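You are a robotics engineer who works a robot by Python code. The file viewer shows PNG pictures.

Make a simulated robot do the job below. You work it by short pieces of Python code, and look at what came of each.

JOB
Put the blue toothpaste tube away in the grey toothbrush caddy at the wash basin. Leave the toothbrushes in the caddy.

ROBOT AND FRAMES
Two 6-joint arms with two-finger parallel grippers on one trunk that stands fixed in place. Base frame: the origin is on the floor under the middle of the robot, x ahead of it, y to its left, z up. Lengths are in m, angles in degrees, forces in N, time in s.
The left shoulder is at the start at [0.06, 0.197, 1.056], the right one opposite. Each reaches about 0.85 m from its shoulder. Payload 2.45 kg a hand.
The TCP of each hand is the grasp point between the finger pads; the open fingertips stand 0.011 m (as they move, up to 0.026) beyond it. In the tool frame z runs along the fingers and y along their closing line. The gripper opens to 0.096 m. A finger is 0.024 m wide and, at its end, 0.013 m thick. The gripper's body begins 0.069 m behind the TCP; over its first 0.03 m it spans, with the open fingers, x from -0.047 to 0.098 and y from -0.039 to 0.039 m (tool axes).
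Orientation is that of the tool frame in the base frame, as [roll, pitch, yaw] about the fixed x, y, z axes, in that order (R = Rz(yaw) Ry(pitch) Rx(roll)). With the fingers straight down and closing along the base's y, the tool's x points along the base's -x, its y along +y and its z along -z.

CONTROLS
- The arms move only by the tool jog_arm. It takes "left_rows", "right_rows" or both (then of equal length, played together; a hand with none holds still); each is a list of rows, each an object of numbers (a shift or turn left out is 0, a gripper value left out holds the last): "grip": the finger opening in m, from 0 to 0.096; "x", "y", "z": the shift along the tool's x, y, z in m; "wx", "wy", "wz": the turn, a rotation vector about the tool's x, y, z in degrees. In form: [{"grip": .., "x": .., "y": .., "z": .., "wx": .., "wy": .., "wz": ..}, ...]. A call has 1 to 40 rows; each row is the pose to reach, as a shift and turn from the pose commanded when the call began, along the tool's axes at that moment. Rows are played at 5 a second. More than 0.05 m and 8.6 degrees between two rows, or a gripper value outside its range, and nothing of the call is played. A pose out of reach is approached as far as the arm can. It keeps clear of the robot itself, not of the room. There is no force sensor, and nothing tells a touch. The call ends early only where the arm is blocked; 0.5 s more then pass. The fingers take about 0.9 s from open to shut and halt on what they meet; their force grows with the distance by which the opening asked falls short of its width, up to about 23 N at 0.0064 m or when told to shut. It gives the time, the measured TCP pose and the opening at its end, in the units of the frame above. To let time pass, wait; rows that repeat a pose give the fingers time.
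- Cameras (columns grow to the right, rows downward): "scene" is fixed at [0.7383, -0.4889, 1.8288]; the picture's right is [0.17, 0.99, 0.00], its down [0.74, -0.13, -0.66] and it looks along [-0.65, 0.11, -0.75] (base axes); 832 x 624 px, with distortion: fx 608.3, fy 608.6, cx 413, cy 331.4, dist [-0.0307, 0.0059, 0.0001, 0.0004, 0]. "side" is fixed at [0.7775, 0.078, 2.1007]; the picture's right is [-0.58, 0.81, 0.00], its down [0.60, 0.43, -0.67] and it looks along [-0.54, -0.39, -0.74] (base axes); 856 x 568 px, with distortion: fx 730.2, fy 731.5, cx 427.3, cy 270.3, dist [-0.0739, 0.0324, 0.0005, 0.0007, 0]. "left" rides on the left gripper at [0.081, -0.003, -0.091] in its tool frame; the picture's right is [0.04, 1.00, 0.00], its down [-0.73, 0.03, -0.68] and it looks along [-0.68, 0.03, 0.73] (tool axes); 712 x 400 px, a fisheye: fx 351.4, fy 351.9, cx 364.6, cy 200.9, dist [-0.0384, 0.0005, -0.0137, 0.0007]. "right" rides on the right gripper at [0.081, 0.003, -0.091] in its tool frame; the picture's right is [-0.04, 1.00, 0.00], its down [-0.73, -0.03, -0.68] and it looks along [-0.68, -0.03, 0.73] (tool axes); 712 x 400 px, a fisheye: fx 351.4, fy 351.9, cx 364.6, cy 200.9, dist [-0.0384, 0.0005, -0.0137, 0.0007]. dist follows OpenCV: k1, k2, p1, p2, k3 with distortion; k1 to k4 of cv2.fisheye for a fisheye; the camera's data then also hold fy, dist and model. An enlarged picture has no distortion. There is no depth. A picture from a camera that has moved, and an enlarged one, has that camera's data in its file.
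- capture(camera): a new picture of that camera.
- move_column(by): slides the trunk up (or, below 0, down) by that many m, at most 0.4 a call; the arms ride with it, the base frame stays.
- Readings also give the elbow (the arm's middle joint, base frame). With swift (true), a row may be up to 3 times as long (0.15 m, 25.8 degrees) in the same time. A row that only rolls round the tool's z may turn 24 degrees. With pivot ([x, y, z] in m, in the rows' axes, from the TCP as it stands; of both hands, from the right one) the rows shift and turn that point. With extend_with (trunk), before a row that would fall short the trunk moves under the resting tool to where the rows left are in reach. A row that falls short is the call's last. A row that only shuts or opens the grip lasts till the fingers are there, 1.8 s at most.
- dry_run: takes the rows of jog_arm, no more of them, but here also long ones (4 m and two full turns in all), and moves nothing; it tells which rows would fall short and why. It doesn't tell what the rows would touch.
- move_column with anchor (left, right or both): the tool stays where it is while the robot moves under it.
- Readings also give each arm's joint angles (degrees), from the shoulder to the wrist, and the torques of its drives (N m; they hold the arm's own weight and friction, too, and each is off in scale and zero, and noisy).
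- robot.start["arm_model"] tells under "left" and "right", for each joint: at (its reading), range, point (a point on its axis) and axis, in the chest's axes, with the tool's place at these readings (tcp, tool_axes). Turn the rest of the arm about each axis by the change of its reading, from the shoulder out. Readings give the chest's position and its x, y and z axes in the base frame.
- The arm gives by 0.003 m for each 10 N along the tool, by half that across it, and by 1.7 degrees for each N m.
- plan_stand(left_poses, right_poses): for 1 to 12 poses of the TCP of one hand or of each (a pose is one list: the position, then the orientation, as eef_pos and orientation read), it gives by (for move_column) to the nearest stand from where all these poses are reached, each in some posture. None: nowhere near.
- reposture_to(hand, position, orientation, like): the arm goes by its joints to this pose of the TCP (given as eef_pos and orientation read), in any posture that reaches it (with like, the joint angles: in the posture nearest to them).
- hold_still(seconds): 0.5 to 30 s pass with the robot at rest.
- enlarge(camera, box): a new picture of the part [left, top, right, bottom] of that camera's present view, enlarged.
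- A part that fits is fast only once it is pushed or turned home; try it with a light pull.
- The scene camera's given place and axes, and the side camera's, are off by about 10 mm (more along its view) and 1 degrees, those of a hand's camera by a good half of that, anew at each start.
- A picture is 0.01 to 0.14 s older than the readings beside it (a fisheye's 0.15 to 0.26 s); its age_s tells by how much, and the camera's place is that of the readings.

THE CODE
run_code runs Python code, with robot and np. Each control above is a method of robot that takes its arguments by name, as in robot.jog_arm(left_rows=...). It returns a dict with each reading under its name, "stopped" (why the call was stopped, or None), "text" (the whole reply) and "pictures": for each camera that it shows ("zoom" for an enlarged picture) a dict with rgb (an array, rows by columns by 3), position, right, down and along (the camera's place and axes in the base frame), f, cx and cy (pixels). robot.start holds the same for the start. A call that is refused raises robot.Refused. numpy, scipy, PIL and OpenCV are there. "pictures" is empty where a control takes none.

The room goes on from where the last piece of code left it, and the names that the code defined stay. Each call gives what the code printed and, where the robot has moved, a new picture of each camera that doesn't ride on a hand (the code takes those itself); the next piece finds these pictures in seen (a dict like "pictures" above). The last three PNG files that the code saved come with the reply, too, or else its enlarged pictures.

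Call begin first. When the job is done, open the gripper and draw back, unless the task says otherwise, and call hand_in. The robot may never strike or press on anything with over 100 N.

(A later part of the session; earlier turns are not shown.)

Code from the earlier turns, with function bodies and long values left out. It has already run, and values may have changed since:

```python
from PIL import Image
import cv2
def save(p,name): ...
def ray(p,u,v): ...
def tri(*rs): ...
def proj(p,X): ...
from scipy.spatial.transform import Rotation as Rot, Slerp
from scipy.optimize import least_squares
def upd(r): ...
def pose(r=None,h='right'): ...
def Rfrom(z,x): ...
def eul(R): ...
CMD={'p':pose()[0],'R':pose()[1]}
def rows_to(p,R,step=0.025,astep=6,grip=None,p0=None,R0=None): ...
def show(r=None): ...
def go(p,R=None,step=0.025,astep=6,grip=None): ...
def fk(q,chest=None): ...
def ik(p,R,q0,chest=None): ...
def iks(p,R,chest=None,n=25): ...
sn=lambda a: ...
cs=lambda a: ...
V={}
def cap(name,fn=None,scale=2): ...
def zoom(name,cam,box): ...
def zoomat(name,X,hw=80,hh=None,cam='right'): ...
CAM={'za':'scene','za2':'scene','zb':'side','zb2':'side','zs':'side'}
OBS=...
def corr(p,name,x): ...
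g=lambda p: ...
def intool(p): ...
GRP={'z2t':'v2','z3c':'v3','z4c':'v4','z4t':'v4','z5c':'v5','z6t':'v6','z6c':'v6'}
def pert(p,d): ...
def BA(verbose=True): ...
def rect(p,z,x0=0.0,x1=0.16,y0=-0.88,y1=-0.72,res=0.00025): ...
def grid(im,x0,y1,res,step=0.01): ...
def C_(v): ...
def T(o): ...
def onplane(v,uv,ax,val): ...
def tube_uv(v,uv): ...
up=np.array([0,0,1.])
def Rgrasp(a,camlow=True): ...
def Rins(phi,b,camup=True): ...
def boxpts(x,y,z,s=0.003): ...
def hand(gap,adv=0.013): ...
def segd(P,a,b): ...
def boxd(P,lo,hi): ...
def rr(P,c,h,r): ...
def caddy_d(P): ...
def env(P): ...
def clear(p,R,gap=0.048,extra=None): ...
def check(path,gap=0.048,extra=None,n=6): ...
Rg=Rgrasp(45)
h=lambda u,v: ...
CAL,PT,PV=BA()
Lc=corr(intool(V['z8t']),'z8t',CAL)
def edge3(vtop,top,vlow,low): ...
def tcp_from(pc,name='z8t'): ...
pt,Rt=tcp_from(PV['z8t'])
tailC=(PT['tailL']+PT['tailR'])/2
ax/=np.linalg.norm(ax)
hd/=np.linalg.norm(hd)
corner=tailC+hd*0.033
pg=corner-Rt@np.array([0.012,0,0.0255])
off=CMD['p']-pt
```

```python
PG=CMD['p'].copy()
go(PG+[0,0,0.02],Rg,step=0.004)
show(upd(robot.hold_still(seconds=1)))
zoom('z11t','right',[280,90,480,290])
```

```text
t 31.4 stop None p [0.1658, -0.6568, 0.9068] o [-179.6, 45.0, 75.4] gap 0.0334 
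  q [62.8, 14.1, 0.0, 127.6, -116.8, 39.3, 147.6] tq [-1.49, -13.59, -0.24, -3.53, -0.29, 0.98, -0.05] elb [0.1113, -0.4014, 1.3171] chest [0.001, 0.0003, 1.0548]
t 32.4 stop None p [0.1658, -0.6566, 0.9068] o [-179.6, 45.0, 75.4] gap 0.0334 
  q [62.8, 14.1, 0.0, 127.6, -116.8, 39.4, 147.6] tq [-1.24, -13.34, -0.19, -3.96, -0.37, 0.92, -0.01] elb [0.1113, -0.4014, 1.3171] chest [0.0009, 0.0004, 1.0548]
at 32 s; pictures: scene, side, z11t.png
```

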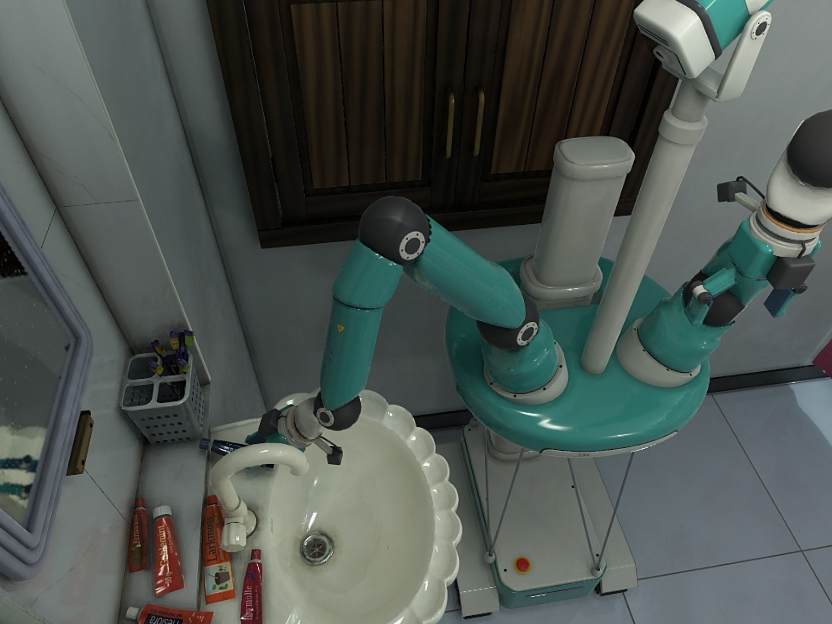

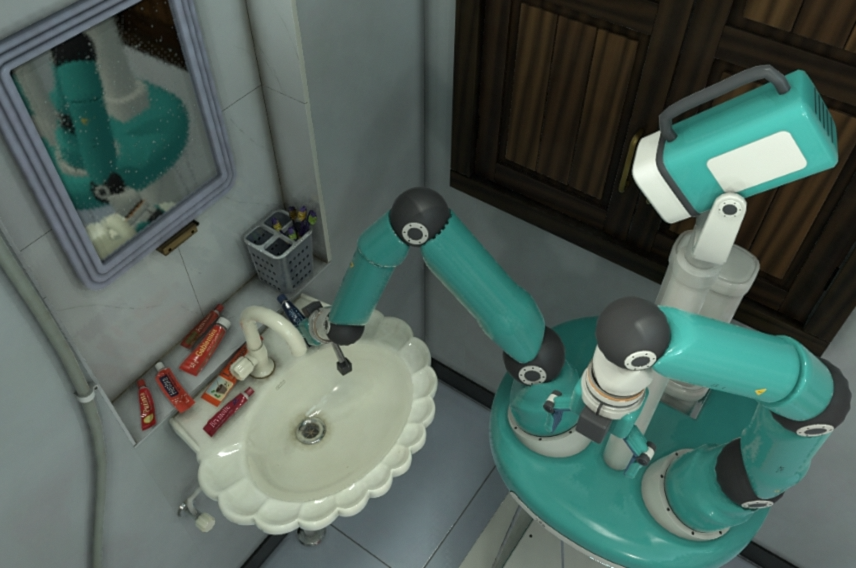

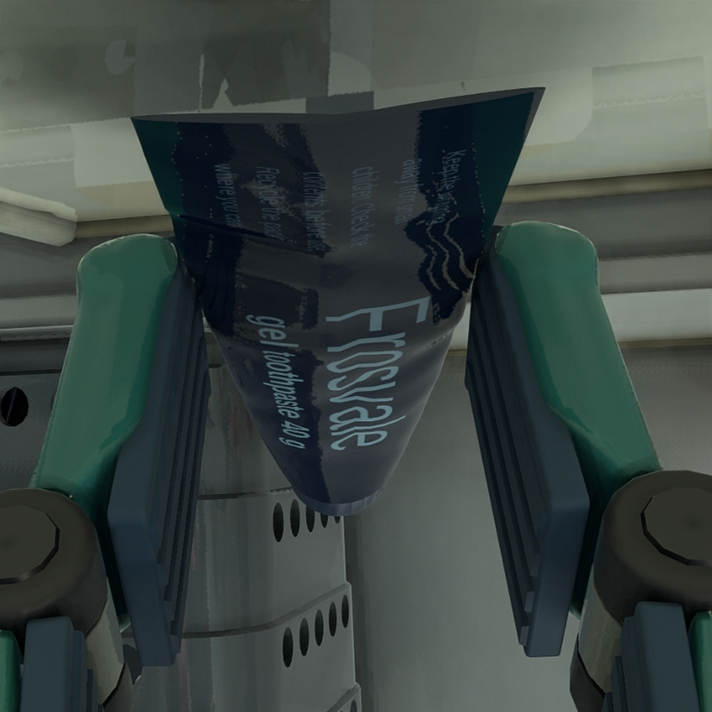

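```python
wd=PT['tailR']-PT['tailL'];wd-=ax*(wd@ax);wd/=np.linalg.norm(wd);nr=np.cross(ax,wd)
RT=np.stack([ax,wd,nr],1)   # tube frame in base (origin tail centre)
LOC={n:RT.T@(PT[n]-tailC) for n in ['tailL','tailR','Ftop','Fbot','g']}
p0=np.array([0.1657,-0.6556,0.8872]);R0=Rg
tt0=R0.T@(tailC-p0);Rt0=R0.T@RT
def tubefit(v,obs):
    L=corr(intool(V[v]),v,CAL)
    def f(x):
        R=Rot.from_rotvec(x[3:]).as_matrix()@Rt0
        return np.r_[np.concatenate([(proj(L,tt0+x[:3]+R@LOC[n])[0]-uv)/2 for n,uv in obs.items()]),x[:3]/0.002,x[3:]/0.03]
    s=least_squares(f,np.zeros(6));print(s.x[:3],np.degrees(s.x[3:]),s.fun[:2*len(obs)].round(1))
    return tt0+s.x[:3],Rot.from_rotvec(s.x[3:]).as_matrix()@Rt0
tt,Rtt=tubefit('z11t',{'tailL':(131,117),'tailR':(545,87),'Ftop':(433,295),'Fbot':(327,309),'g':(292,444)})
print(tt,Rtt)
ss=np.arange(0,0.1341,0.002)
hw=np.interp(ss,[0,0.035,0.06,0.085,0.112,0.118,0.12,0.134],[0.0172,0.0172,0.0158,0.0137,0.0108,0.006,0.0092,0.0092])
ht=np.interp(ss,[0,0.035,0.06,0.085,0.112,0.118,0.12,0.134],[0.001,0.005,0.008,0.010,0.0108,0.006,0.0092,0.0092])
th=np.radians(np.arange(0,360,20))
TUBE=np.array([[s,a*np.cos(t),b*np.sin(t)] for s,a,b in zip(ss,hw,ht) for t in th])
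tubeT=TUBE@Rtt.T+tt
def inspose(phi,lean,roll,c,s):
    # the tube's point s from the tail sits at c in the rim plane
    hh=np.array([-sn(phi),-cs(phi),0]);side=np.cross(up,hh)
    a=-up+hh*np.tan(np.radians(lean))+side*np.tan(np.radians(roll));a/=np.linalg.norm(a)
    n=-hh-a*(-hh@a);n/=np.linalg.norm(n);RB=np.stack([a,np.cross(n,a),n],1)
    R=RB@Rtt.T;o=np.array([c[0],c[1],1.012])-a*s
    return o-R@tt,R,a
for phi in [30,45,60]:
  for lean,roll in [(0,0),(8,0),(0,-8),(5,-5)]:
    for c in [(0.102,-0.779),(0.105,-0.781)]:
        worst={}
        for s in np.arange(0.135,0.066,-0.0085):
            p,R,a=inspose(phi,lean,roll,c,s)
            for k,v in clear(p,R,0.040 if s<0.07 else 0.034,tubeT).items():
                if k not in worst or v<worst[k]:worst[k]=v
        print(phi,lean,roll,c,p.round(3),a.round(2),{k:v for k,v in worst.items() if v[0]<0.04})
```

```text
[ 0.0004 -0.0001  0.0008] [-0.3655  0.1815  0.0349] [ 0.1 -0.5  0.6 -0.2 -1.9 -0.4 -0.2  2.3  1.3 -1.1]
[0.0418 0.0002 0.0012] [[-0.8714  0.0213 -0.49  ]
 [ 0.0026  0.9992  0.0388]
 [ 0.4905  0.0325 -0.8708]]
30 0 0 (0.102, -0.779) [ 0.114 -0.761  1.043] [ 0. -0. -1.] {'tap': (0.0264, 'body'), 'caddy': (0.0052, 'tube'), 'green': (-0.004, 'fing'), 'yellow': (0.0066, 'tube'), 'brushes': (0.0315, 'fing'), 'mirror': (0.0322, 'tube')}
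30 0 0 (0.105, -0.781) [ 0.117 -0.763  1.043] [ 0. -0. -1.] {'tap': (0.0241, 'body'), 'caddy': (0.0022, 'tube'), 'green': (-0.0005, 'fing'), 'yellow': (0.0079, 'tube'), 'brushes': (0.0345, 'fing'), 'mirror': (0.0302, 'tube')}
30 8 0 (0.102, -0.779) [ 0.116 -0.757  1.04 ] [-0.07 -0.12 -0.99] {'tap': (0.0037, 'wrist'), 'caddy': (0.0051, 'tube'), 'green': (-0.0032, 'fing'), 'yellow': (0.012, 'tube'), 'brushes': (0.0336, 'fing')}
30 8 0 (0.105, -0.781) [ 0.119 -0.759  1.04 ] [-0.07 -0.12 -0.99] {'tap': (0.0015, 'wrist'), 'caddy': (0.0021, 'tube'), 'green': (0.0002, 'fing'), 'yellow': (0.0132, 'fing'), 'brushes': (0.0366, 'fing'), 'mirror': (0.0393, 'fing')}
30 0 -8 (0.102, -0.779) [ 0.117 -0.763  1.043] [-0.12  0.07 -0.99] {'tap': (0.0168, 'body'), 'caddy': (0.0048, 'tube'), 'green': (0.0013, 'fing'), 'yellow': (0.0094, 'fing'), 'brushes': (0.0354, 'fing'), 'mirror': (0.0231, 'tube')}
30 0 -8 (0.105, -0.781) [ 0.12  -0.765  1.043] [-0.12  0.07 -0.99] {'tap': (0.0145, 'body'), 'caddy': (0.002, 'tube'), 'green': (0.0021, 'fing'), 'yellow': (0.0093, 'fing'), 'brushes': (0.0384, 'fing'), 'mirror': (0.0211, 'tube')}
30 5 -5 (0.102, -0.779) [ 0.117 -0.76   1.041] [-0.12 -0.03 -0.99] {'tap': (0.0064, 'wrist'), 'caddy': (0.0049, 'tube'), 'green': (-0.0005, 'fing'), 'yellow': (0.0119, 'fing'), 'brushes': (0.0352, 'fing'), 'mirror': (0.0362, 'tube')}
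30 5 -5 (0.105, -0.781) [ 0.12  -0.762  1.041] [-0.12 -0.03 -0.99] {'tap': (0.0042, 'wrist'), 'caddy': (0.0021, 'tube'), 'green': (0.003, 'fing'), 'yellow': (0.0118, 'fing'), 'brushes': (0.0382, 'fing'), 'mirror': (0.0342, 'tube')}
45 0 0 (0.102, -0.779) [ 0.118 -0.765  1.043] [ 0. -0. -1.] {'tap': (0.0188, 'body'), 'caddy': (0.0069, 'tube'), 'green': (-0.0005, 'fing'), 'yellow': (0.0071, 'tube'), 'brushes': (0.0359, 'fing'), 'mirror': (0.0284, 'fing')}
45 0 0 (0.105, -0.781) [ 0.121 -0.767  1.043] [ 0. -0. -1.] {'tap': (0.0181, 'body'), 'caddy': (0.0039, 'tube'), 'green': (0.0031, 'fing'), 'yellow': (0.0088, 'tube'), 'brushes': (0.0389, 'fing'), 'mirror': (0.0264, 'fing')}
45 8 0 (0.102, -0.779) [ 0.121 -0.762  1.04 ] [-0.1  -0.1  -0.99] {'tap': (-0.0049, 'wrist'), 'caddy': (0.0067, 'tube'), 'green': (-0.0003, 'fing'), 'yellow': (0.0128, 'tube'), 'brushes': (0.0389, 'fing'), 'mirror': (0.0353, 'fing')}
45 8 0 (0.105, -0.781) [ 0.124 -0.764  1.04 ] [-0.1  -0.1  -0.99] {'tap': (-0.0047, 'wrist'), 'caddy': (0.0038, 'tube'), 'green': (0.0033, 'fing'), 'yellow': (0.0146, 'tube'), 'mirror': (0.034, 'fing')}
45 0 -8 (0.102, -0.779) [ 0.121 -0.768  1.043] [-0.1   0.1  -0.99] {'tap': (0.0148, 'body'), 'caddy': (0.0047, 'fing'), 'green': (0.004, 'fing'), 'yellow': (0.0088, 'tube'), 'brushes': (0.0391, 'fing'), 'mirror': (0.0157, 'tube')}
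45 0 -8 (0.105, -0.781) [ 0.124 -0.77   1.043] [-0.1   0.1  -0.99] {'tap': (0.0146, 'body'), 'caddy': (0.0036, 'tube'), 'green': (0.0075, 'fing'), 'yellow': (0.0108, 'tube'), 'mirror': (0.0137, 'tube')}
45 5 -5 (0.102, -0.779) [ 0.122 -0.765  1.041] [-0.12 -0.   -0.99] {'tap': (0.0015, 'body'), 'caddy': (0.0059, 'fing'), 'green': (0.0024, 'fing'), 'yellow': (0.0121, 'tube'), 'brushes': (0.0397, 'fing'), 'mirror': (0.0289, 'tube')}
45 5 -5 (0.105, -0.781) [ 0.125 -0.767  1.041] [-0.12 -0.   -0.99] {'tap': (0.0009, 'body'), 'caddy': (0.0037, 'tube'), 'green': (0.0058, 'fing'), 'yellow': (0.0138, 'tube'), 'mirror': (0.0269, 'tube')}
60 0 0 (0.102, -0.779) [ 0.121 -0.769  1.043] [ 0. -0. -1.] {'tap': (0.0189, 'body'), 'caddy': (0.0081, 'tube'), 'green': (-0.0001, 'fing'), 'yellow': (0.0074, 'tube'), 'mirror': (0.0172, 'fing')}
60 0 0 (0.105, -0.781) [ 0.124 -0.771  1.043] [ 0. -0. -1.] {'tap': (0.0179, 'body'), 'caddy': (0.0051, 'tube'), 'green': (0.0035, 'fing'), 'yellow': (0.009, 'tube'), 'mirror': (0.0153, 'fing')}
60 8 0 (0.102, -0.779) [ 0.125 -0.767  1.04 ] [-0.12 -0.07 -0.99] {'tap': (-0.0057, 'wrist'), 'caddy': (0.0077, 'fing'), 'green': (0.0017, 'fing'), 'yellow': (0.0128, 'tube'), 'mirror': (0.0263, 'fing')}
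60 8 0 (0.105, -0.781) [ 0.128 -0.769  1.04 ] [-0.12 -0.07 -0.99] {'tap': (-0.0059, 'wrist'), 'caddy': (0.005, 'tube'), 'green': (0.0052, 'fing'), 'yellow': (0.0149, 'tube'), 'mirror': (0.0244, 'fing')}
60 0 -8 (0.102, -0.779) [ 0.123 -0.773  1.043] [-0.07  0.12 -0.99] {'tap': (0.021, 'body'), 'caddy': (0.0043, 'fing'), 'green': (0.0039, 'fing'), 'yellow': (0.0076, 'tube'), 'mirror': (0.0055, 'cam')}
60 0 -8 (0.105, -0.781) [ 0.126 -0.775  1.043] [-0.07  0.12 -0.99] {'tap': (0.0203, 'body'), 'caddy': (0.0043, 'fing'), 'green': (0.0073, 'fing'), 'yellow': (0.01, 'tube'), 'mirror': (0.0035, 'cam')}
60 5 -5 (0.102, -0.779) [ 0.125 -0.77   1.041] [-0.12  0.03 -0.99] {'tap': (0.0047, 'body'), 'caddy': (0.0056, 'fing'), 'green': (0.0029, 'fing'), 'yellow': (0.0115, 'tube'), 'mirror': (0.0176, 'fing')}
60 5 -5 (0.105, -0.781) [ 0.128 -0.772  1.041] [-0.12  0.03 -0.99] {'tap': (0.0036, 'body'), 'caddy': (0.005, 'tube'), 'green': (0.0064, 'fing'), 'yellow': (0.0134, 'tube'), 'mirror': (0.0162, 'fing')}
at 32 s; pictures: none, as the robot has not moved
```

```python
INS=(42,0,-6,(0.104,-0.781))
pA,RI,aI=inspose(*INS,0.155);print(pA,eul(RI))
rz=lambda d:Rot.from_euler('z',d,degrees=True).as_matrix()
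for sg in [1,-1]:
    Rm=Rfrom((Rg[:,2]+RI[:,2]),(Rg@rz(sg*90))[:,0])
    print('sign',sg)
    path=[([0.16,-0.635,0.93],Rg),([0.14,-0.625,1.02],Rg),([0.13,-0.64,1.16],Rg),([0.13,-0.66,1.17],Rm),([0.14,-0.69,1.17],RI),([0.145,-0.74,1.14],RI),(pA,RI),(inspose(*INS,0.068)[0],RI)]
    check(path,0.034,tubeT)
```

```text
[ 0.1285 -0.7741  1.1304] [ 168.1283  -60.331  -123.8826]
sign 1
[ 0.16  -0.635  0.93 ] [  62.    9.    0.  132. -115.   40.  146.] err 0.0 elbow [ 0.1  -0.38  1.34] wrist [ 0.2  -0.48  1.09] {'tap': (0.0221, 'body'), 'caddy': (0.0091, 'tube')}
[ 0.14  -0.625  1.02 ] [ 61.  -7.   0. 131. -92.  36. 119.] err 0.0 elbow [ 0.06 -0.31  1.37] wrist [ 0.18 -0.47  1.18] {'tap': (0.0342, 'body'), 'caddy': (0.0184, 'tube'), 'green': (0.0349, 'tube')}
[ 0.13 -0.64  1.16] [ 59. -18.   0. 112. -58.  46.  75.] err 0.0 elbow [ 0.02 -0.25  1.39] wrist [ 0.17 -0.49  1.32] {'tap': (0.0576, 'body'), 'caddy': (0.0335, 'tube'), 'green': (0.0225, 'tube')}
[ 0.13 -0.66  1.17] [ 53.  -9.   0. 103. -67.  64. 172.] err 7.2 elbow [ 0.05 -0.3   1.38] wrist [ 0.22 -0.52  1.31] {}
[ 0.14 -0.69  1.17] [ 50.   4.   0.  93. 104. -80. 103.] err 135.2 elbow [ 0.1  -0.35  1.35] wrist [ 0.28 -0.56  1.28] {'green': (0.0437, 'tube')}
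[ 0.145 -0.74   1.14 ] [ 55.  12.   0.  84. 103. -76. 102.] err 0.0 elbow [ 0.12 -0.39  1.33] wrist [ 0.29 -0.61  1.25] {'caddy': (0.0296, 'tube'), 'green': (0.0244, 'tube'), 'yellow': (0.0421, 'tube'), 'mirror': (0.0401, 'fing')}
[ 0.1285 -0.7741  1.1304] [ 59.  16.   0.  79. 104. -72.  99.] err 0.0 elbow [ 0.13 -0.41  1.31] wrist [ 0.27 -0.64  1.24] {'caddy': (0.0211, 'tube'), 'green': (0.0216, 'tube'), 'yellow': (0.0093, 'tube'), 'brushes': (0.0565, 'tube'), 'wall': (0.048, 'fing'), 'mirror': (0.0107, 'fing')}
[ 0.1217 -0.768   1.0439] [ 62.  21.   0.  89.  98. -67. 113.] err 0.0 elbow [ 0.13 -0.43  1.29] wrist [ 0.26 -0.64  1.15] {'tap': (0.0146, 'body'), 'caddy': (0.0043, 'tube'), 'green': (0.0082, 'fing'), 'yellow': (0.0093, 'tube'), 'brushes': (0.0416, 'fing'), 'wall': (0.049, 'fing'), 'mirror': (0.0177, 'tube')}
sign -1
[ 0.16  -0.635  0.93 ] [  62.    9.    0.  132. -115.   40.  146.] err 0.0 elbow [ 0.1  -0.38  1.34] wrist [ 0.2  -0.48  1.09] {'tap': (0.0221, 'body'), 'caddy': (0.0091, 'tube')}
[ 0.14  -0.625  1.02 ] [ 61.  -7.   0. 131. -92.  36. 119.] err 0.0 elbow [ 0.06 -0.31  1.37] wrist [ 0.18 -0.47  1.18] {'tap': (0.0342, 'body'), 'caddy': (0.0184, 'tube'), 'green': (0.0349, 'tube')}
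[ 0.13 -0.64  1.16] [ 59. -18.   0. 112. -58.  46.  75.] err 0.0 elbow [ 0.02 -0.25  1.39] wrist [ 0.17 -0.49  1.32] {'tap': (0.0576, 'body'), 'caddy': (0.0335, 'tube'), 'green': (0.0225, 'tube')}
[ 0.13 -0.66  1.17] [ 52.  -9.   0. 105. -70.  65.  -4.] err 0.0 elbow [ 0.05 -0.3   1.38] wrist [ 0.22 -0.51  1.31] {}
[ 0.14 -0.69  1.17] [ 50.   4.   0.  93. -76.  80. -77.] err 0.0 elbow [ 0.1  -0.35  1.35] wrist [ 0.28 -0.56  1.28] {'green': (0.0437, 'tube')}
[ 0.145 -0.74   1.14 ] [ 55.  12.   0.  84. -77.  76. -78.] err 0.0 elbow [ 0.12 -0.39  1.33] wrist [ 0.29 -0.61  1.25] {'caddy': (0.0296, 'tube'), 'green': (0.0244, 'tube'), 'yellow': (0.0421, 'tube'), 'mirror': (0.0401, 'fing')}
[ 0.1285 -0.7741  1.1304] [ 59.  16.   0.  79. -76.  72. -81.] err 0.0 elbow [ 0.13 -0.41  1.31] wrist [ 0.27 -0.64  1.24] {'caddy': (0.0211, 'tube'), 'green': (0.0216, 'tube'), 'yellow': (0.0093, 'tube'), 'brushes': (0.0565, 'tube'), 'wall': (0.048, 'fing'), 'mirror': (0.0107, 'fing')}
[ 0.1217 -0.768   1.0439] [ 62.  21.   0.  89. -82.  67. -67.] err 0.0 elbow [ 0.13 -0.43  1.29] wrist [ 0.26 -0.64  1.15] {'tap': (0.0146, 'body'), 'caddy': (0.0043, 'tube'), 'green': (0.0082, 'fing'), 'yellow': (0.0093, 'tube'), 'brushes': (0.0416, 'fing'), 'wall': (0.049, 'fing'), 'mirror': (0.0177, 'tube')}
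at 32 s; pictures: none, as the robot has not moved
```

```python
go([0.16,-0.635,0.93],Rg,step=0.008)
go([0.14,-0.625,1.02],Rg,step=0.015)
go([0.13,-0.64,1.16],Rg,step=0.018)
go([0.13,-0.66,1.17],Rm,astep=5)
go([0.14,-0.69,1.17],RI,astep=5)
show(upd(robot.hold_still(seconds=0.5)))
zoom('z12t','right',[280,90,480,290]);cap('v12')
```

```text
t 33.5 stop None p [0.1622, -0.636, 0.9317] o [-179.7, 45.0, 75.4] gap 0.0334 
  q [61.5, 8.4, 0.0, 131.7, -113.6, 39.4, 144.7] tq [-1.37, -12.05, -0.23, -3.99, -0.34, 0.94, -0.04] elb [0.101, -0.3776, 1.3375] chest [0.0009, 0.0005, 1.0548]
t 35.4 stop None p [0.1411, -0.6274, 1.0217] o [-179.7, 45.0, 75.4] gap 0.0334 
  q [61.2, -7.4, 0.0, 130.5, -91.4, 35.8, 117.2] tq [-0.47, -9.19, -0.24, -5.63, -0.65, 0.58, 0.02] elb [0.0576, -0.3043, 1.3753] chest [0.0009, 0.0004, 1.0548]
t 37.4 stop None p [0.1314, -0.6412, 1.1608] o [-179.7, 45.0, 75.4] gap 0.0334 
  q [59.1, -18.4, 0.0, 111.7, -57.4, 46.4, 74.0] tq [-0.52, -8.01, -0.25, -7.1, -0.82, -0.23, 0.01] elb [0.0241, -0.2497, 1.3852] chest [0.0008, 0.0005, 1.0548]
t 41.5 stop None p [0.1301, -0.6612, 1.1709] o [-128.5, -8.9, 154.4] gap 0.0334 
  q [51.8, -9.4, 0.0, 104.4, -69.7, 65.1, -4.0] tq [-0.21, -9.67, -0.25, -6.54, -1.15, 0.07, 0.0] elb [0.0484, -0.2969, 1.3764] chest [0.0009, 0.0004, 1.0548]
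t 45.3 stop None p [0.1409, -0.6919, 1.1719] o [168.1, -60.3, -123.7] gap 0.0334 
  q [49.8, 4.0, 0.0, 92.2, -76.1, 80.7, -77.5] tq [-1.37, -12.73, -0.25, -5.97, -1.29, 0.4, 0.03] elb [0.0985, -0.3545, 1.3528] chest [0.0009, 0.0005, 1.0548]
t 45.8 stop None p [0.1409, -0.6919, 1.1717] o [168.2, -60.3, -123.8] gap 0.0334 
  q [49.8, 4.0, 0.0, 92.3, -76.1, 80.7, -77.4] tq [-1.4, -12.92, -0.18, -6.23, -1.27, 0.43, -0.01] elb [0.0985, -0.3545, 1.3528] chest [0.0009, 0.0004, 1.0548]
at 46 s; pictures: scene, side, z12t.png, v12.png
```

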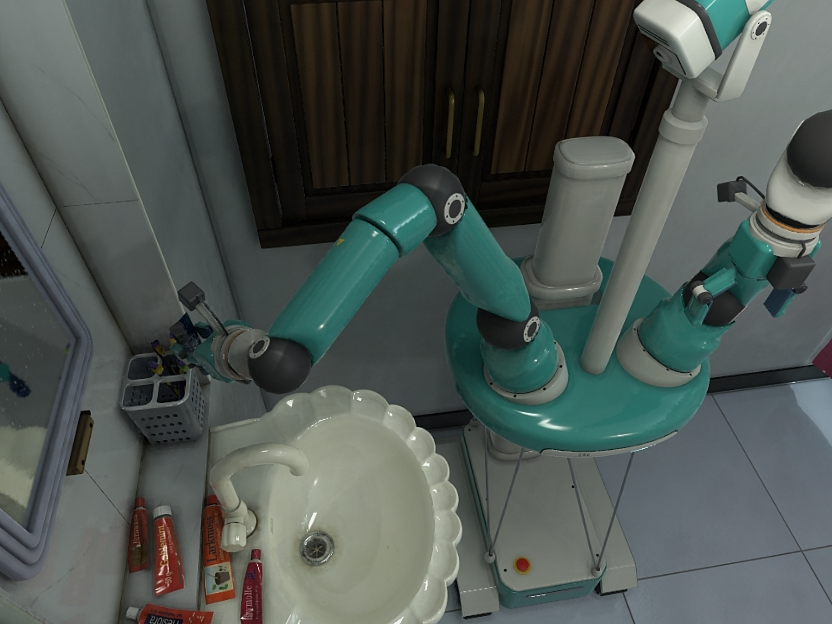

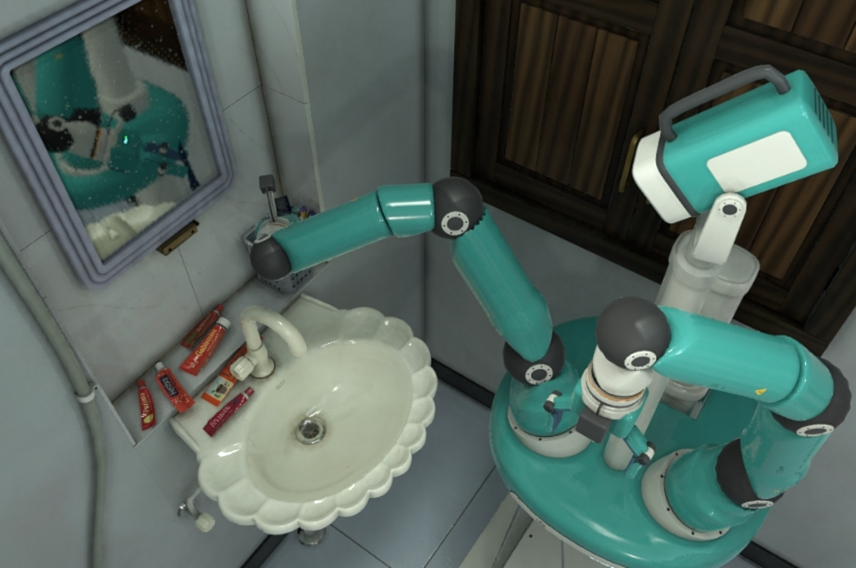

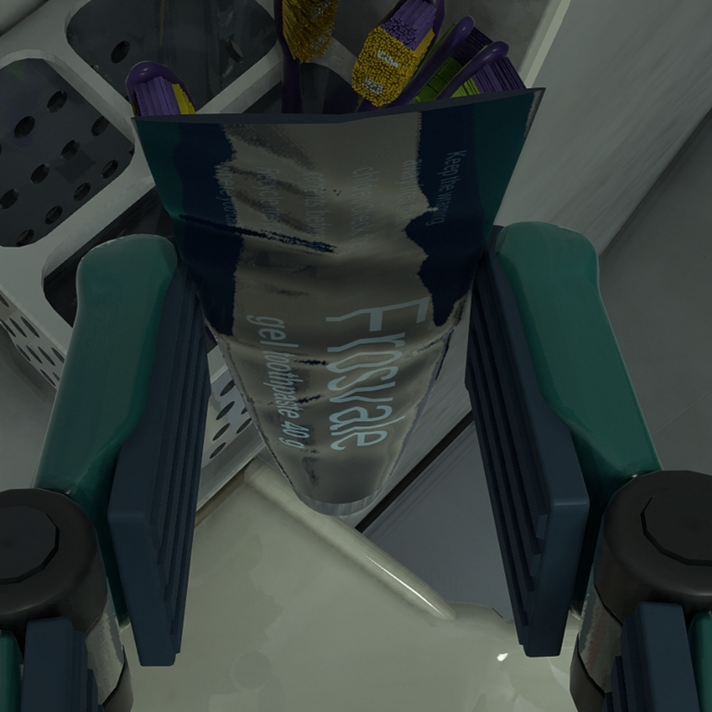

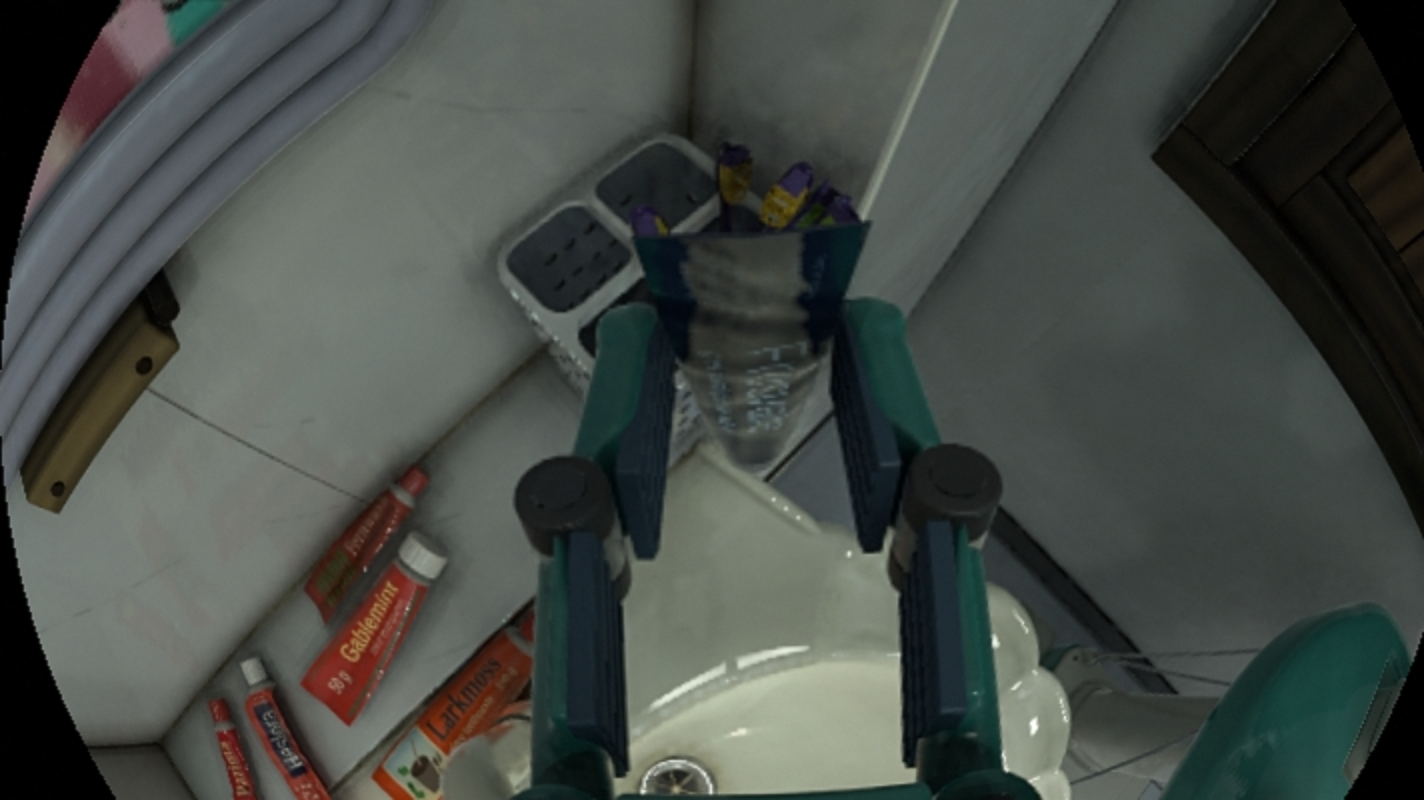

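```python
def rrpts(c,hh,r,z):
    P=[]
    for k,(sx,sy) in enumerate([(1,1),(-1,1),(-1,-1),(1,-1)]):
        for t in np.radians(np.linspace(0,90,6)+90*k): P.append([c[0]+sx*(hh-r)+r*np.cos(t),c[1]+sy*(hh-r)+r*np.sin(t),z])
    return np.array(P)
def overlay(name,gain=1.5):
    p=corr(V[name],name,CAL);im=np.clip(np.asarray(p['rgb']).astype(float)*gain,0,255).astype(np.uint8).copy()
    for P in [rrpts((0.097,-0.7778),0.024,0.011,1.012),rrpts((0.0695,-0.8035),0.0585,0.02,1.012)]:
        cv2.polylines(im,[proj(p,P).round().astype(np.int32)],True,(255,255,0),1,cv2.LINE_AA)
    t,R=pose();W=(tubeT@R.T+t).reshape(len(ss),-1,3)
    for i in [0,56,len(ss)-1]: cv2.polylines(im,[proj(p,W[i]).round().astype(np.int32)],True,(255,60,60),1,cv2.LINE_AA)
    Image.fromarray(im).save(name+'.png')
def look(k):
    zoom('h%d'%k,'right',[250,90,510,350]);overlay('h%d'%k)
    CAM['s%d'%k]='scene';zoom('s%d'%k,'scene',[105,310,255,450]);overlay('s%d'%k)
    CAM['d%d'%k]='side';zoom('d%d'%k,'side',[210,185,340,335]);overlay('d%d'%k)
    t,R=pose();print('cap end',t+R@(tt+Rtt[:,0]*0.134))
go([0.145,-0.74,1.14],RI,step=0.012)
off=np.array([-0.0005,0.0015,-0.0012])
go(pA+off,RI,step=0.008)
show(upd(robot.hold_still(seconds=0.5)))
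look(13)
```

```text
t 47.4 stop None p [0.1457, -0.7396, 1.141] o [168.2, -60.3, -123.8] gap 0.0334 
  q [54.6, 12.4, 0.0, 83.6, -76.4, 76.1, -78.9] tq [-1.42, -15.53, -0.19, -6.14, -1.33, 0.31, 0.02] elb [0.1201, -0.3897, 1.3242] chest [0.0008, 0.0005, 1.0548]
t 48.9 stop None p [0.1281, -0.7731, 1.1303] o [168.1, -60.3, -123.8] gap 0.0334 
  q [59.2, 15.9, 0.0, 78.6, -76.0, 72.0, -81.6] tq [-1.77, -15.92, -0.2, -6.91, -1.29, 0.24, -0.01] elb [0.1255, -0.407, 1.3149] chest [0.001, 0.0004, 1.0548]
t 49.4 stop None p [0.1283, -0.7735, 1.1303] o [168.2, -60.3, -123.8] gap 0.0334 
  q [59.2, 16.0, 0.0, 78.4, -76.0, 72.0, -81.6] tq [-1.65, -16.48, -0.2, -6.3, -1.26, 0.33, -0.01] elb [0.1275, -0.4059, 1.3123] chest [0.0009, 0.0005, 1.0548]
cap end [ 0.1055 -0.7819  1.0327]
at 49 s; pictures: scene, side, h13.png, s13.png, d13.png
```

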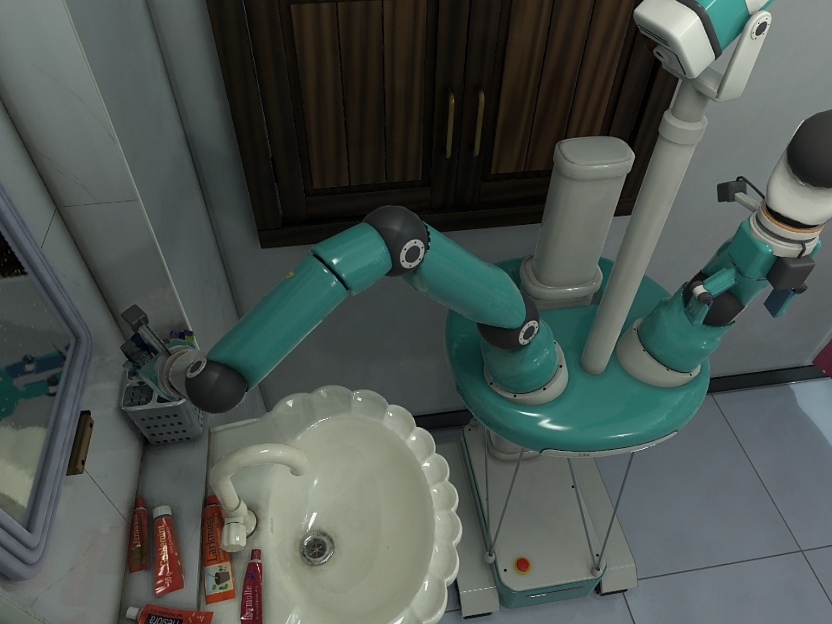

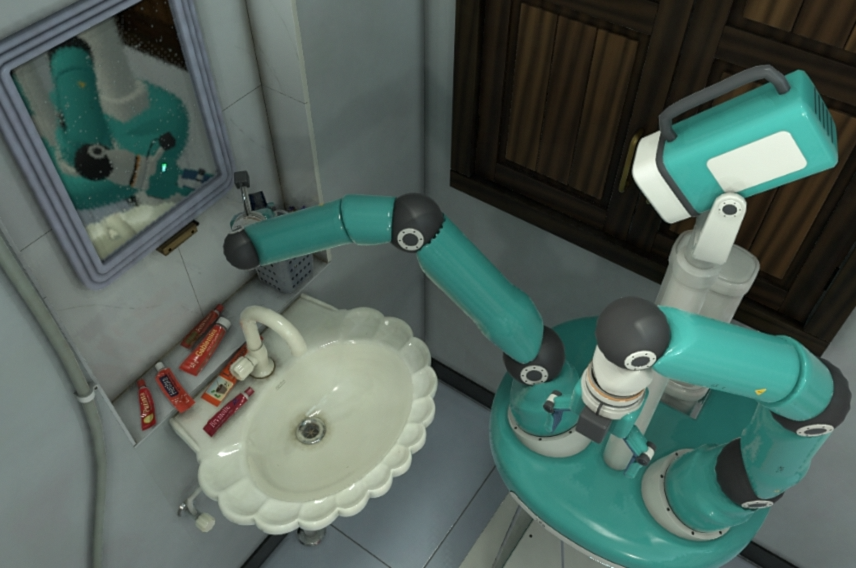

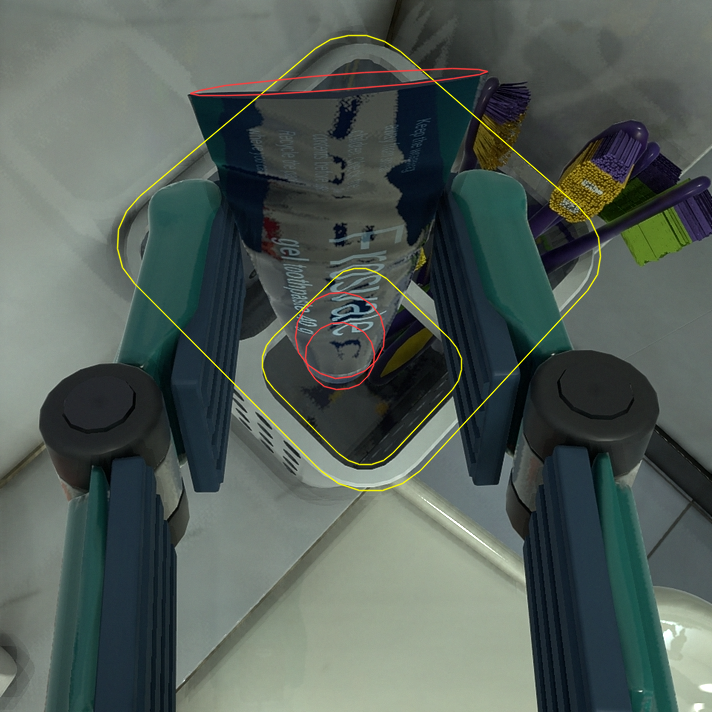

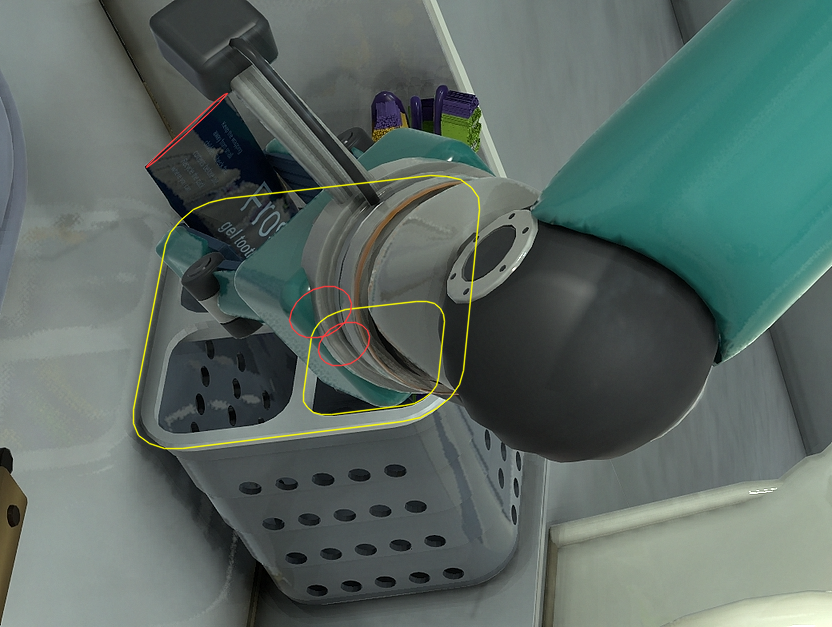

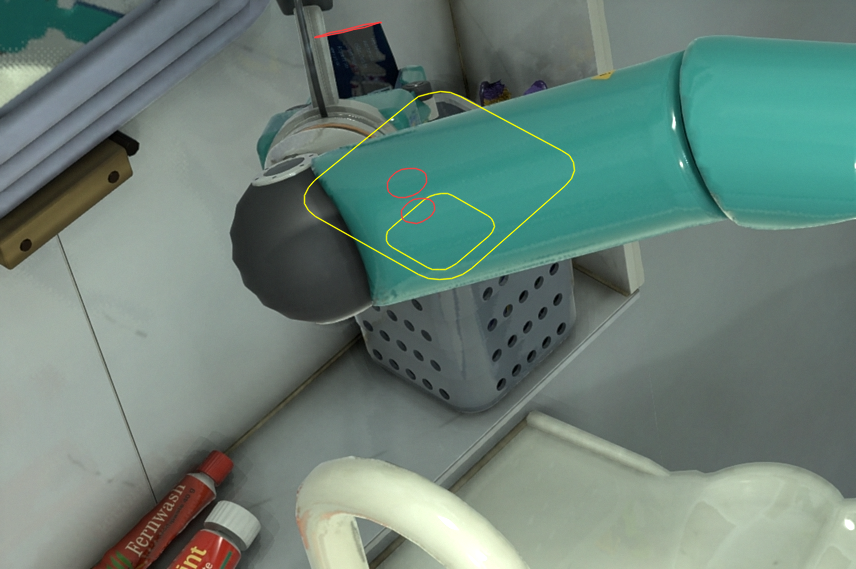

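```python
def bright(p,name,g=0.5,k=1.0):
    im=(np.clip(np.asarray(p['rgb'])/255.*k,0,1)**g*255).astype(np.uint8);Image.fromarray(im).save(name)
p=zoom('i13','right',[335,180,430,275]);bright(p,'i13.png',0.6,2.5)
bright(V['za2'],'ia.png',0.6,2.5);bright(V['z5c'],'ib.png',0.6,2.5)
```

```text
at 49 s; pictures: i13.png, ia.png, ib.png
```

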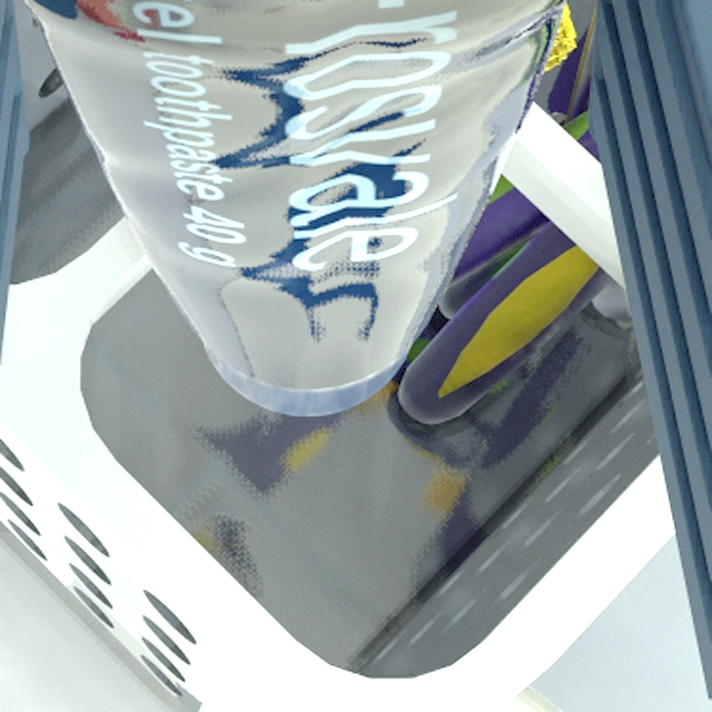

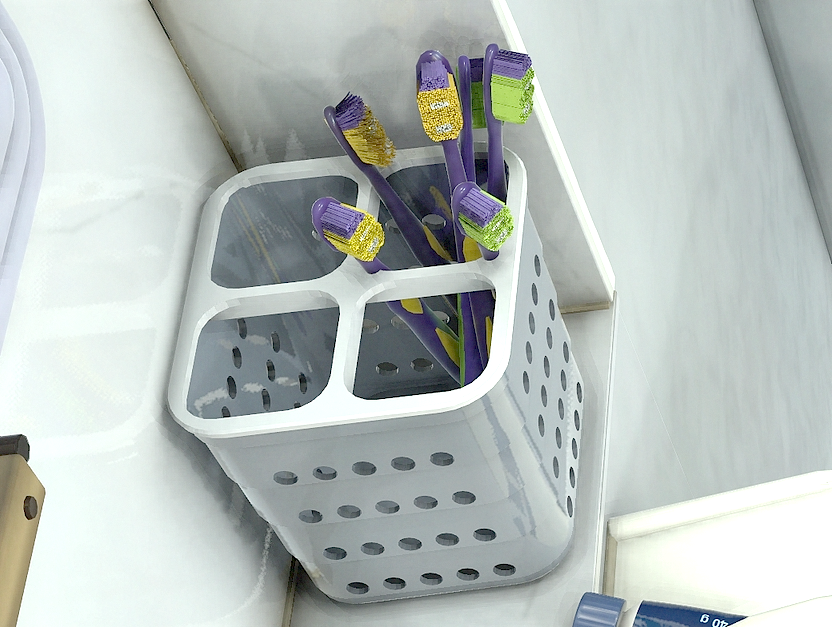

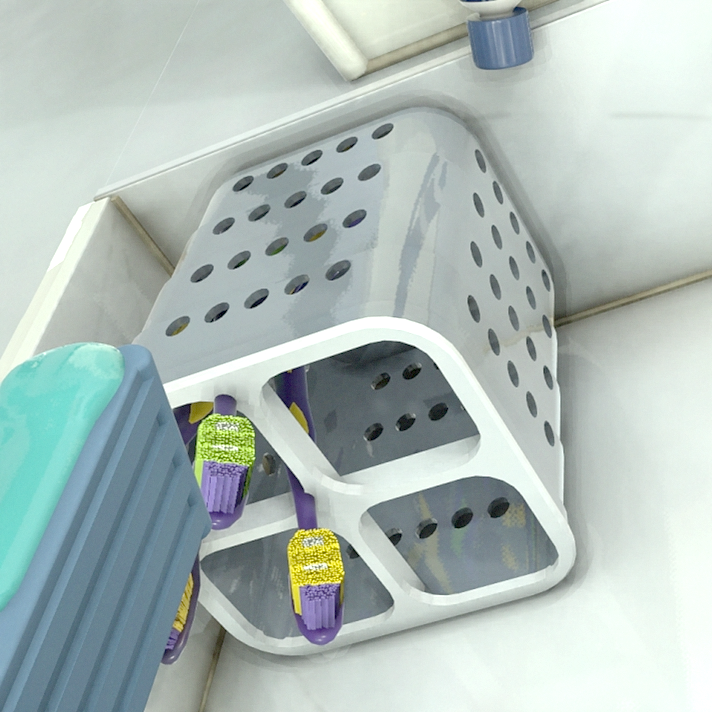

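```python
for uv in [(415,415),(445,310),(410,350),(360,665),(640,370)]: print(uv,onplane('i13',uv,2,0.885))
print(np.array([pA+off+aI*d+RI@(tt+Rtt[:,0]*0.134) for d in [0,0.087,0.15]]))
```

```text
(415, 415) [ 0.0667 -0.7775  0.885 ]
(445, 310) [ 0.052  -0.7852  0.885 ]
(410, 350) [ 0.0601 -0.7847  0.885 ]
(360, 665) [ 0.0986 -0.7584  0.885 ]
(640, 370) [ 0.0379 -0.7586  0.885 ]
[[ 0.1051 -0.781   1.0317]
 [ 0.0984 -0.7749  0.9452]
 [ 0.0935 -0.7705  0.8825]]
at 49 s; pictures: none, as the robot has not moved
```

```python
go(inspose(*INS,0.095)[0]+off,RI,step=0.006)
show(upd(robot.hold_still(seconds=0.5)))
look(14)
```

```text
t 51.8 stop None p [0.1247, -0.7684, 1.0728] o [168.2, -60.3, -123.8] gap 0.0334 
  q [60.9, 18.5, 0.0, 86.3, -79.8, 68.2, -71.2] tq [-1.6, -15.82, -0.15, -6.42, -1.11, 0.55, 0.03] elb [0.1316, -0.4129, 1.3002] chest [0.0009, 0.0004, 1.0548]
t 52.3 stop None p [0.1235, -0.77, 1.0702] o [168.2, -60.3, -123.8] gap 0.0334 
  q [60.8, 18.6, 0.0, 86.2, -79.9, 68.3, -71.2] tq [-1.58, -16.58, -0.24, -6.17, -1.15, 0.56, -0.01] elb [0.1316, -0.4129, 1.3002] chest [0.0009, 0.0004, 1.0548]
cap end [ 0.1007 -0.7784  0.9726]
at 52 s; pictures: scene, side, h14.png, s14.png, d14.png
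```

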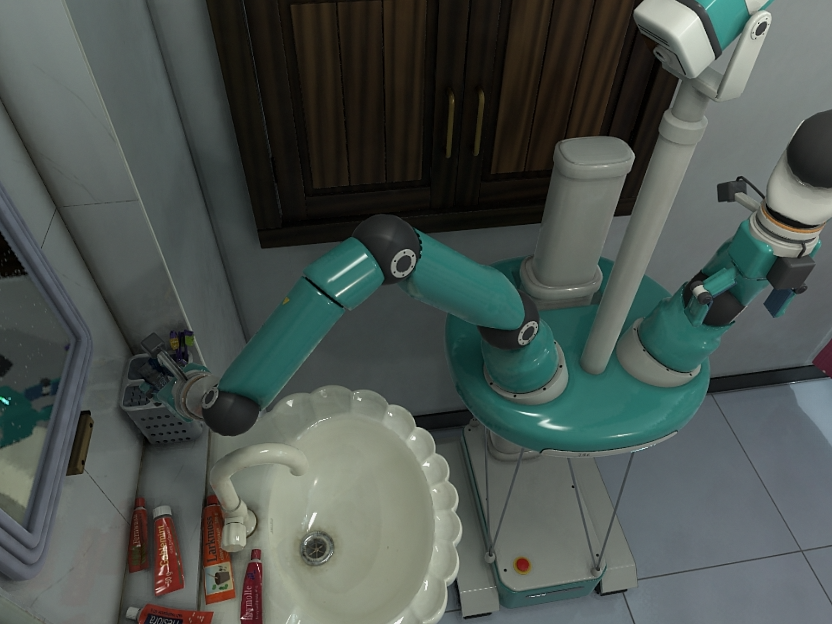

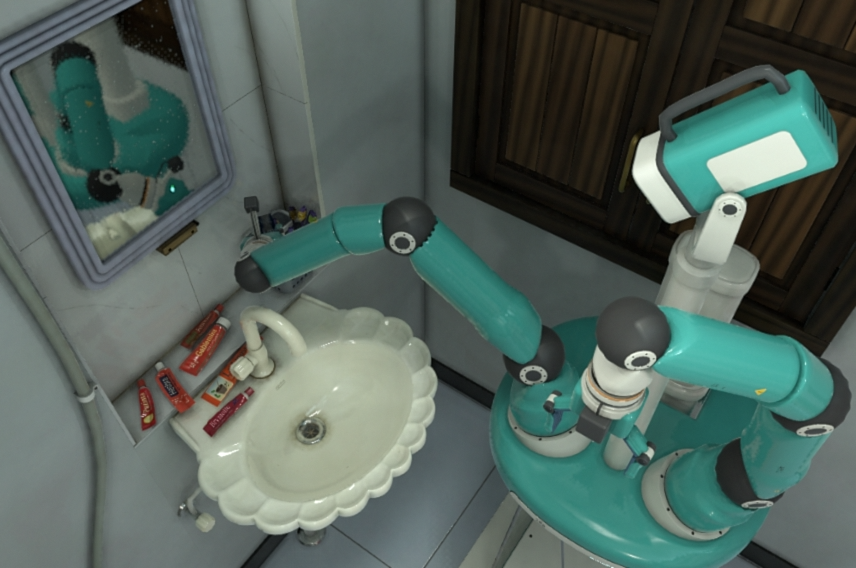

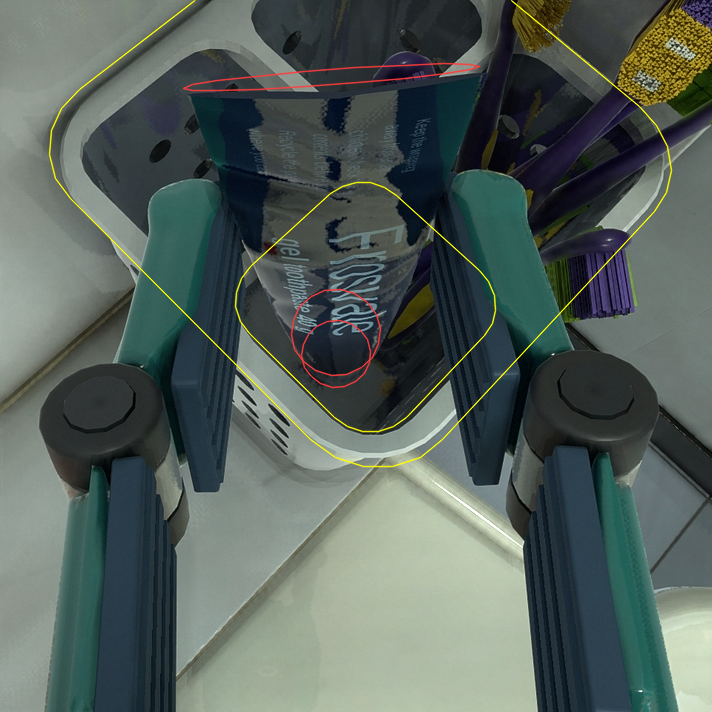

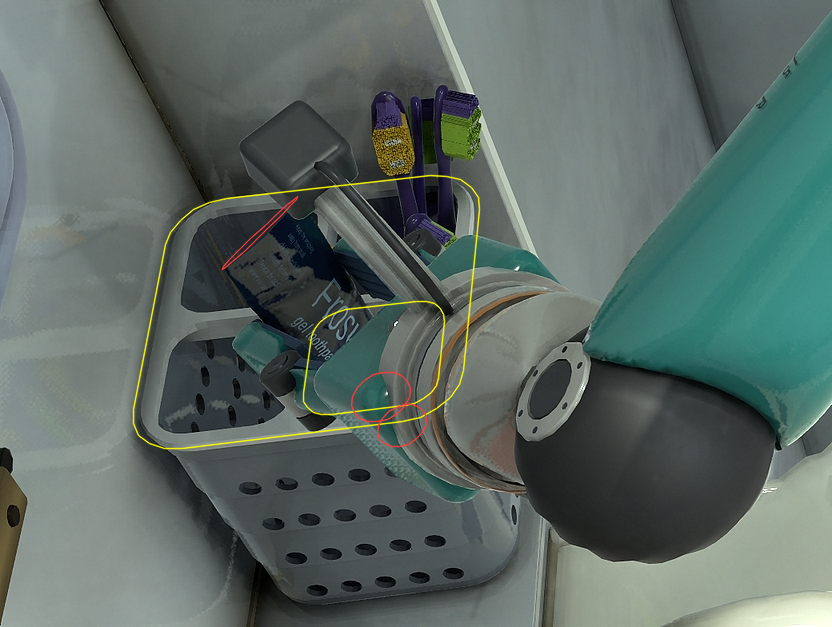

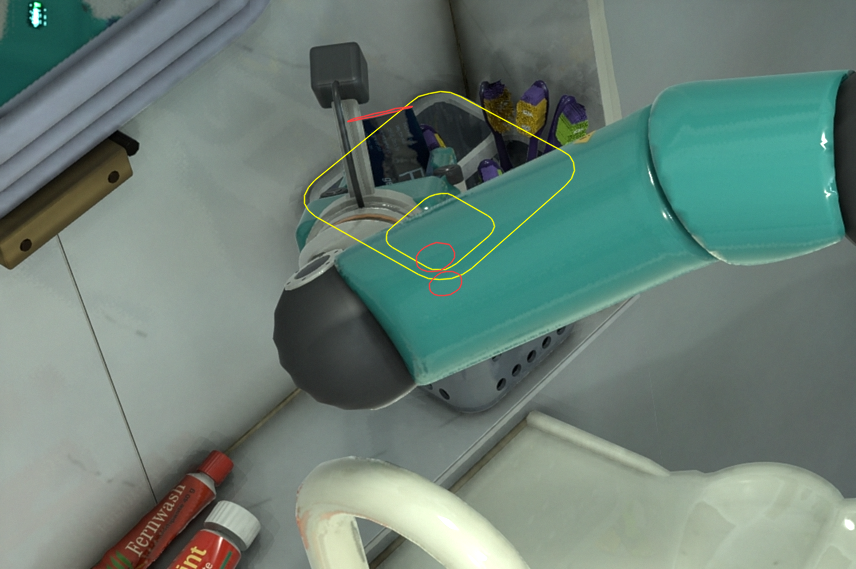

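```python
for s in [0.07,0.068,0.066,0.064]:
    p,R,a=inspose(*INS,s);print(s,{k:v for k,v in clear(p,R,0.042).items() if v[0]<0.03})
go(inspose(*INS,0.067)[0]+off+[0,0,0.0005],RI,step=0.004)
show(upd(robot.hold_still(seconds=0.5)))
look(15)
```

```text
0.07 {'tap': (0.0162, 'body'), 'caddy': (0.0091, 'fing'), 'green': (0.0043, 'fing'), 'yellow': (0.0125, 'fing')}
0.068 {'tap': (0.0146, 'body'), 'caddy': (0.0071, 'fing'), 'green': (0.0044, 'fing'), 'yellow': (0.0124, 'fing')}
0.066 {'tap': (0.0131, 'body'), 'caddy': (0.0052, 'fing'), 'green': (0.0044, 'fing'), 'yellow': (0.0124, 'fing')}
0.064 {'tap': (0.0116, 'body'), 'caddy': (0.0032, 'fing'), 'green': (0.0045, 'fing'), 'yellow': (0.0124, 'fing')}
t 53.9 stop None p [0.1218, -0.767, 1.0441] o [168.2, -60.3, -123.8] gap 0.0334 
  q [61.7, 20.2, 0.0, 89.1, -81.9, 66.7, -66.5] tq [-1.84, -17.09, -0.22, -5.89, -1.14, 0.63, -0.01] elb [0.1308, -0.4247, 1.2955] chest [0.001, 0.0003, 1.0548]
t 54.4 stop None p [0.1219, -0.7669, 1.0446] o [168.2, -60.3, -123.9] gap 0.0334 
  q [61.7, 20.2, 0.0, 89.0, -81.8, 66.8, -66.6] tq [-1.56, -16.87, -0.16, -6.14, -1.09, 0.68, -0.02] elb [0.1308, -0.4247, 1.2955] chest [0.0009, 0.0004, 1.0548]
cap end [ 0.0991 -0.7753  0.947 ]
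at 54 s; pictures: scene, side, h15.png, s15.png, d15.png
```

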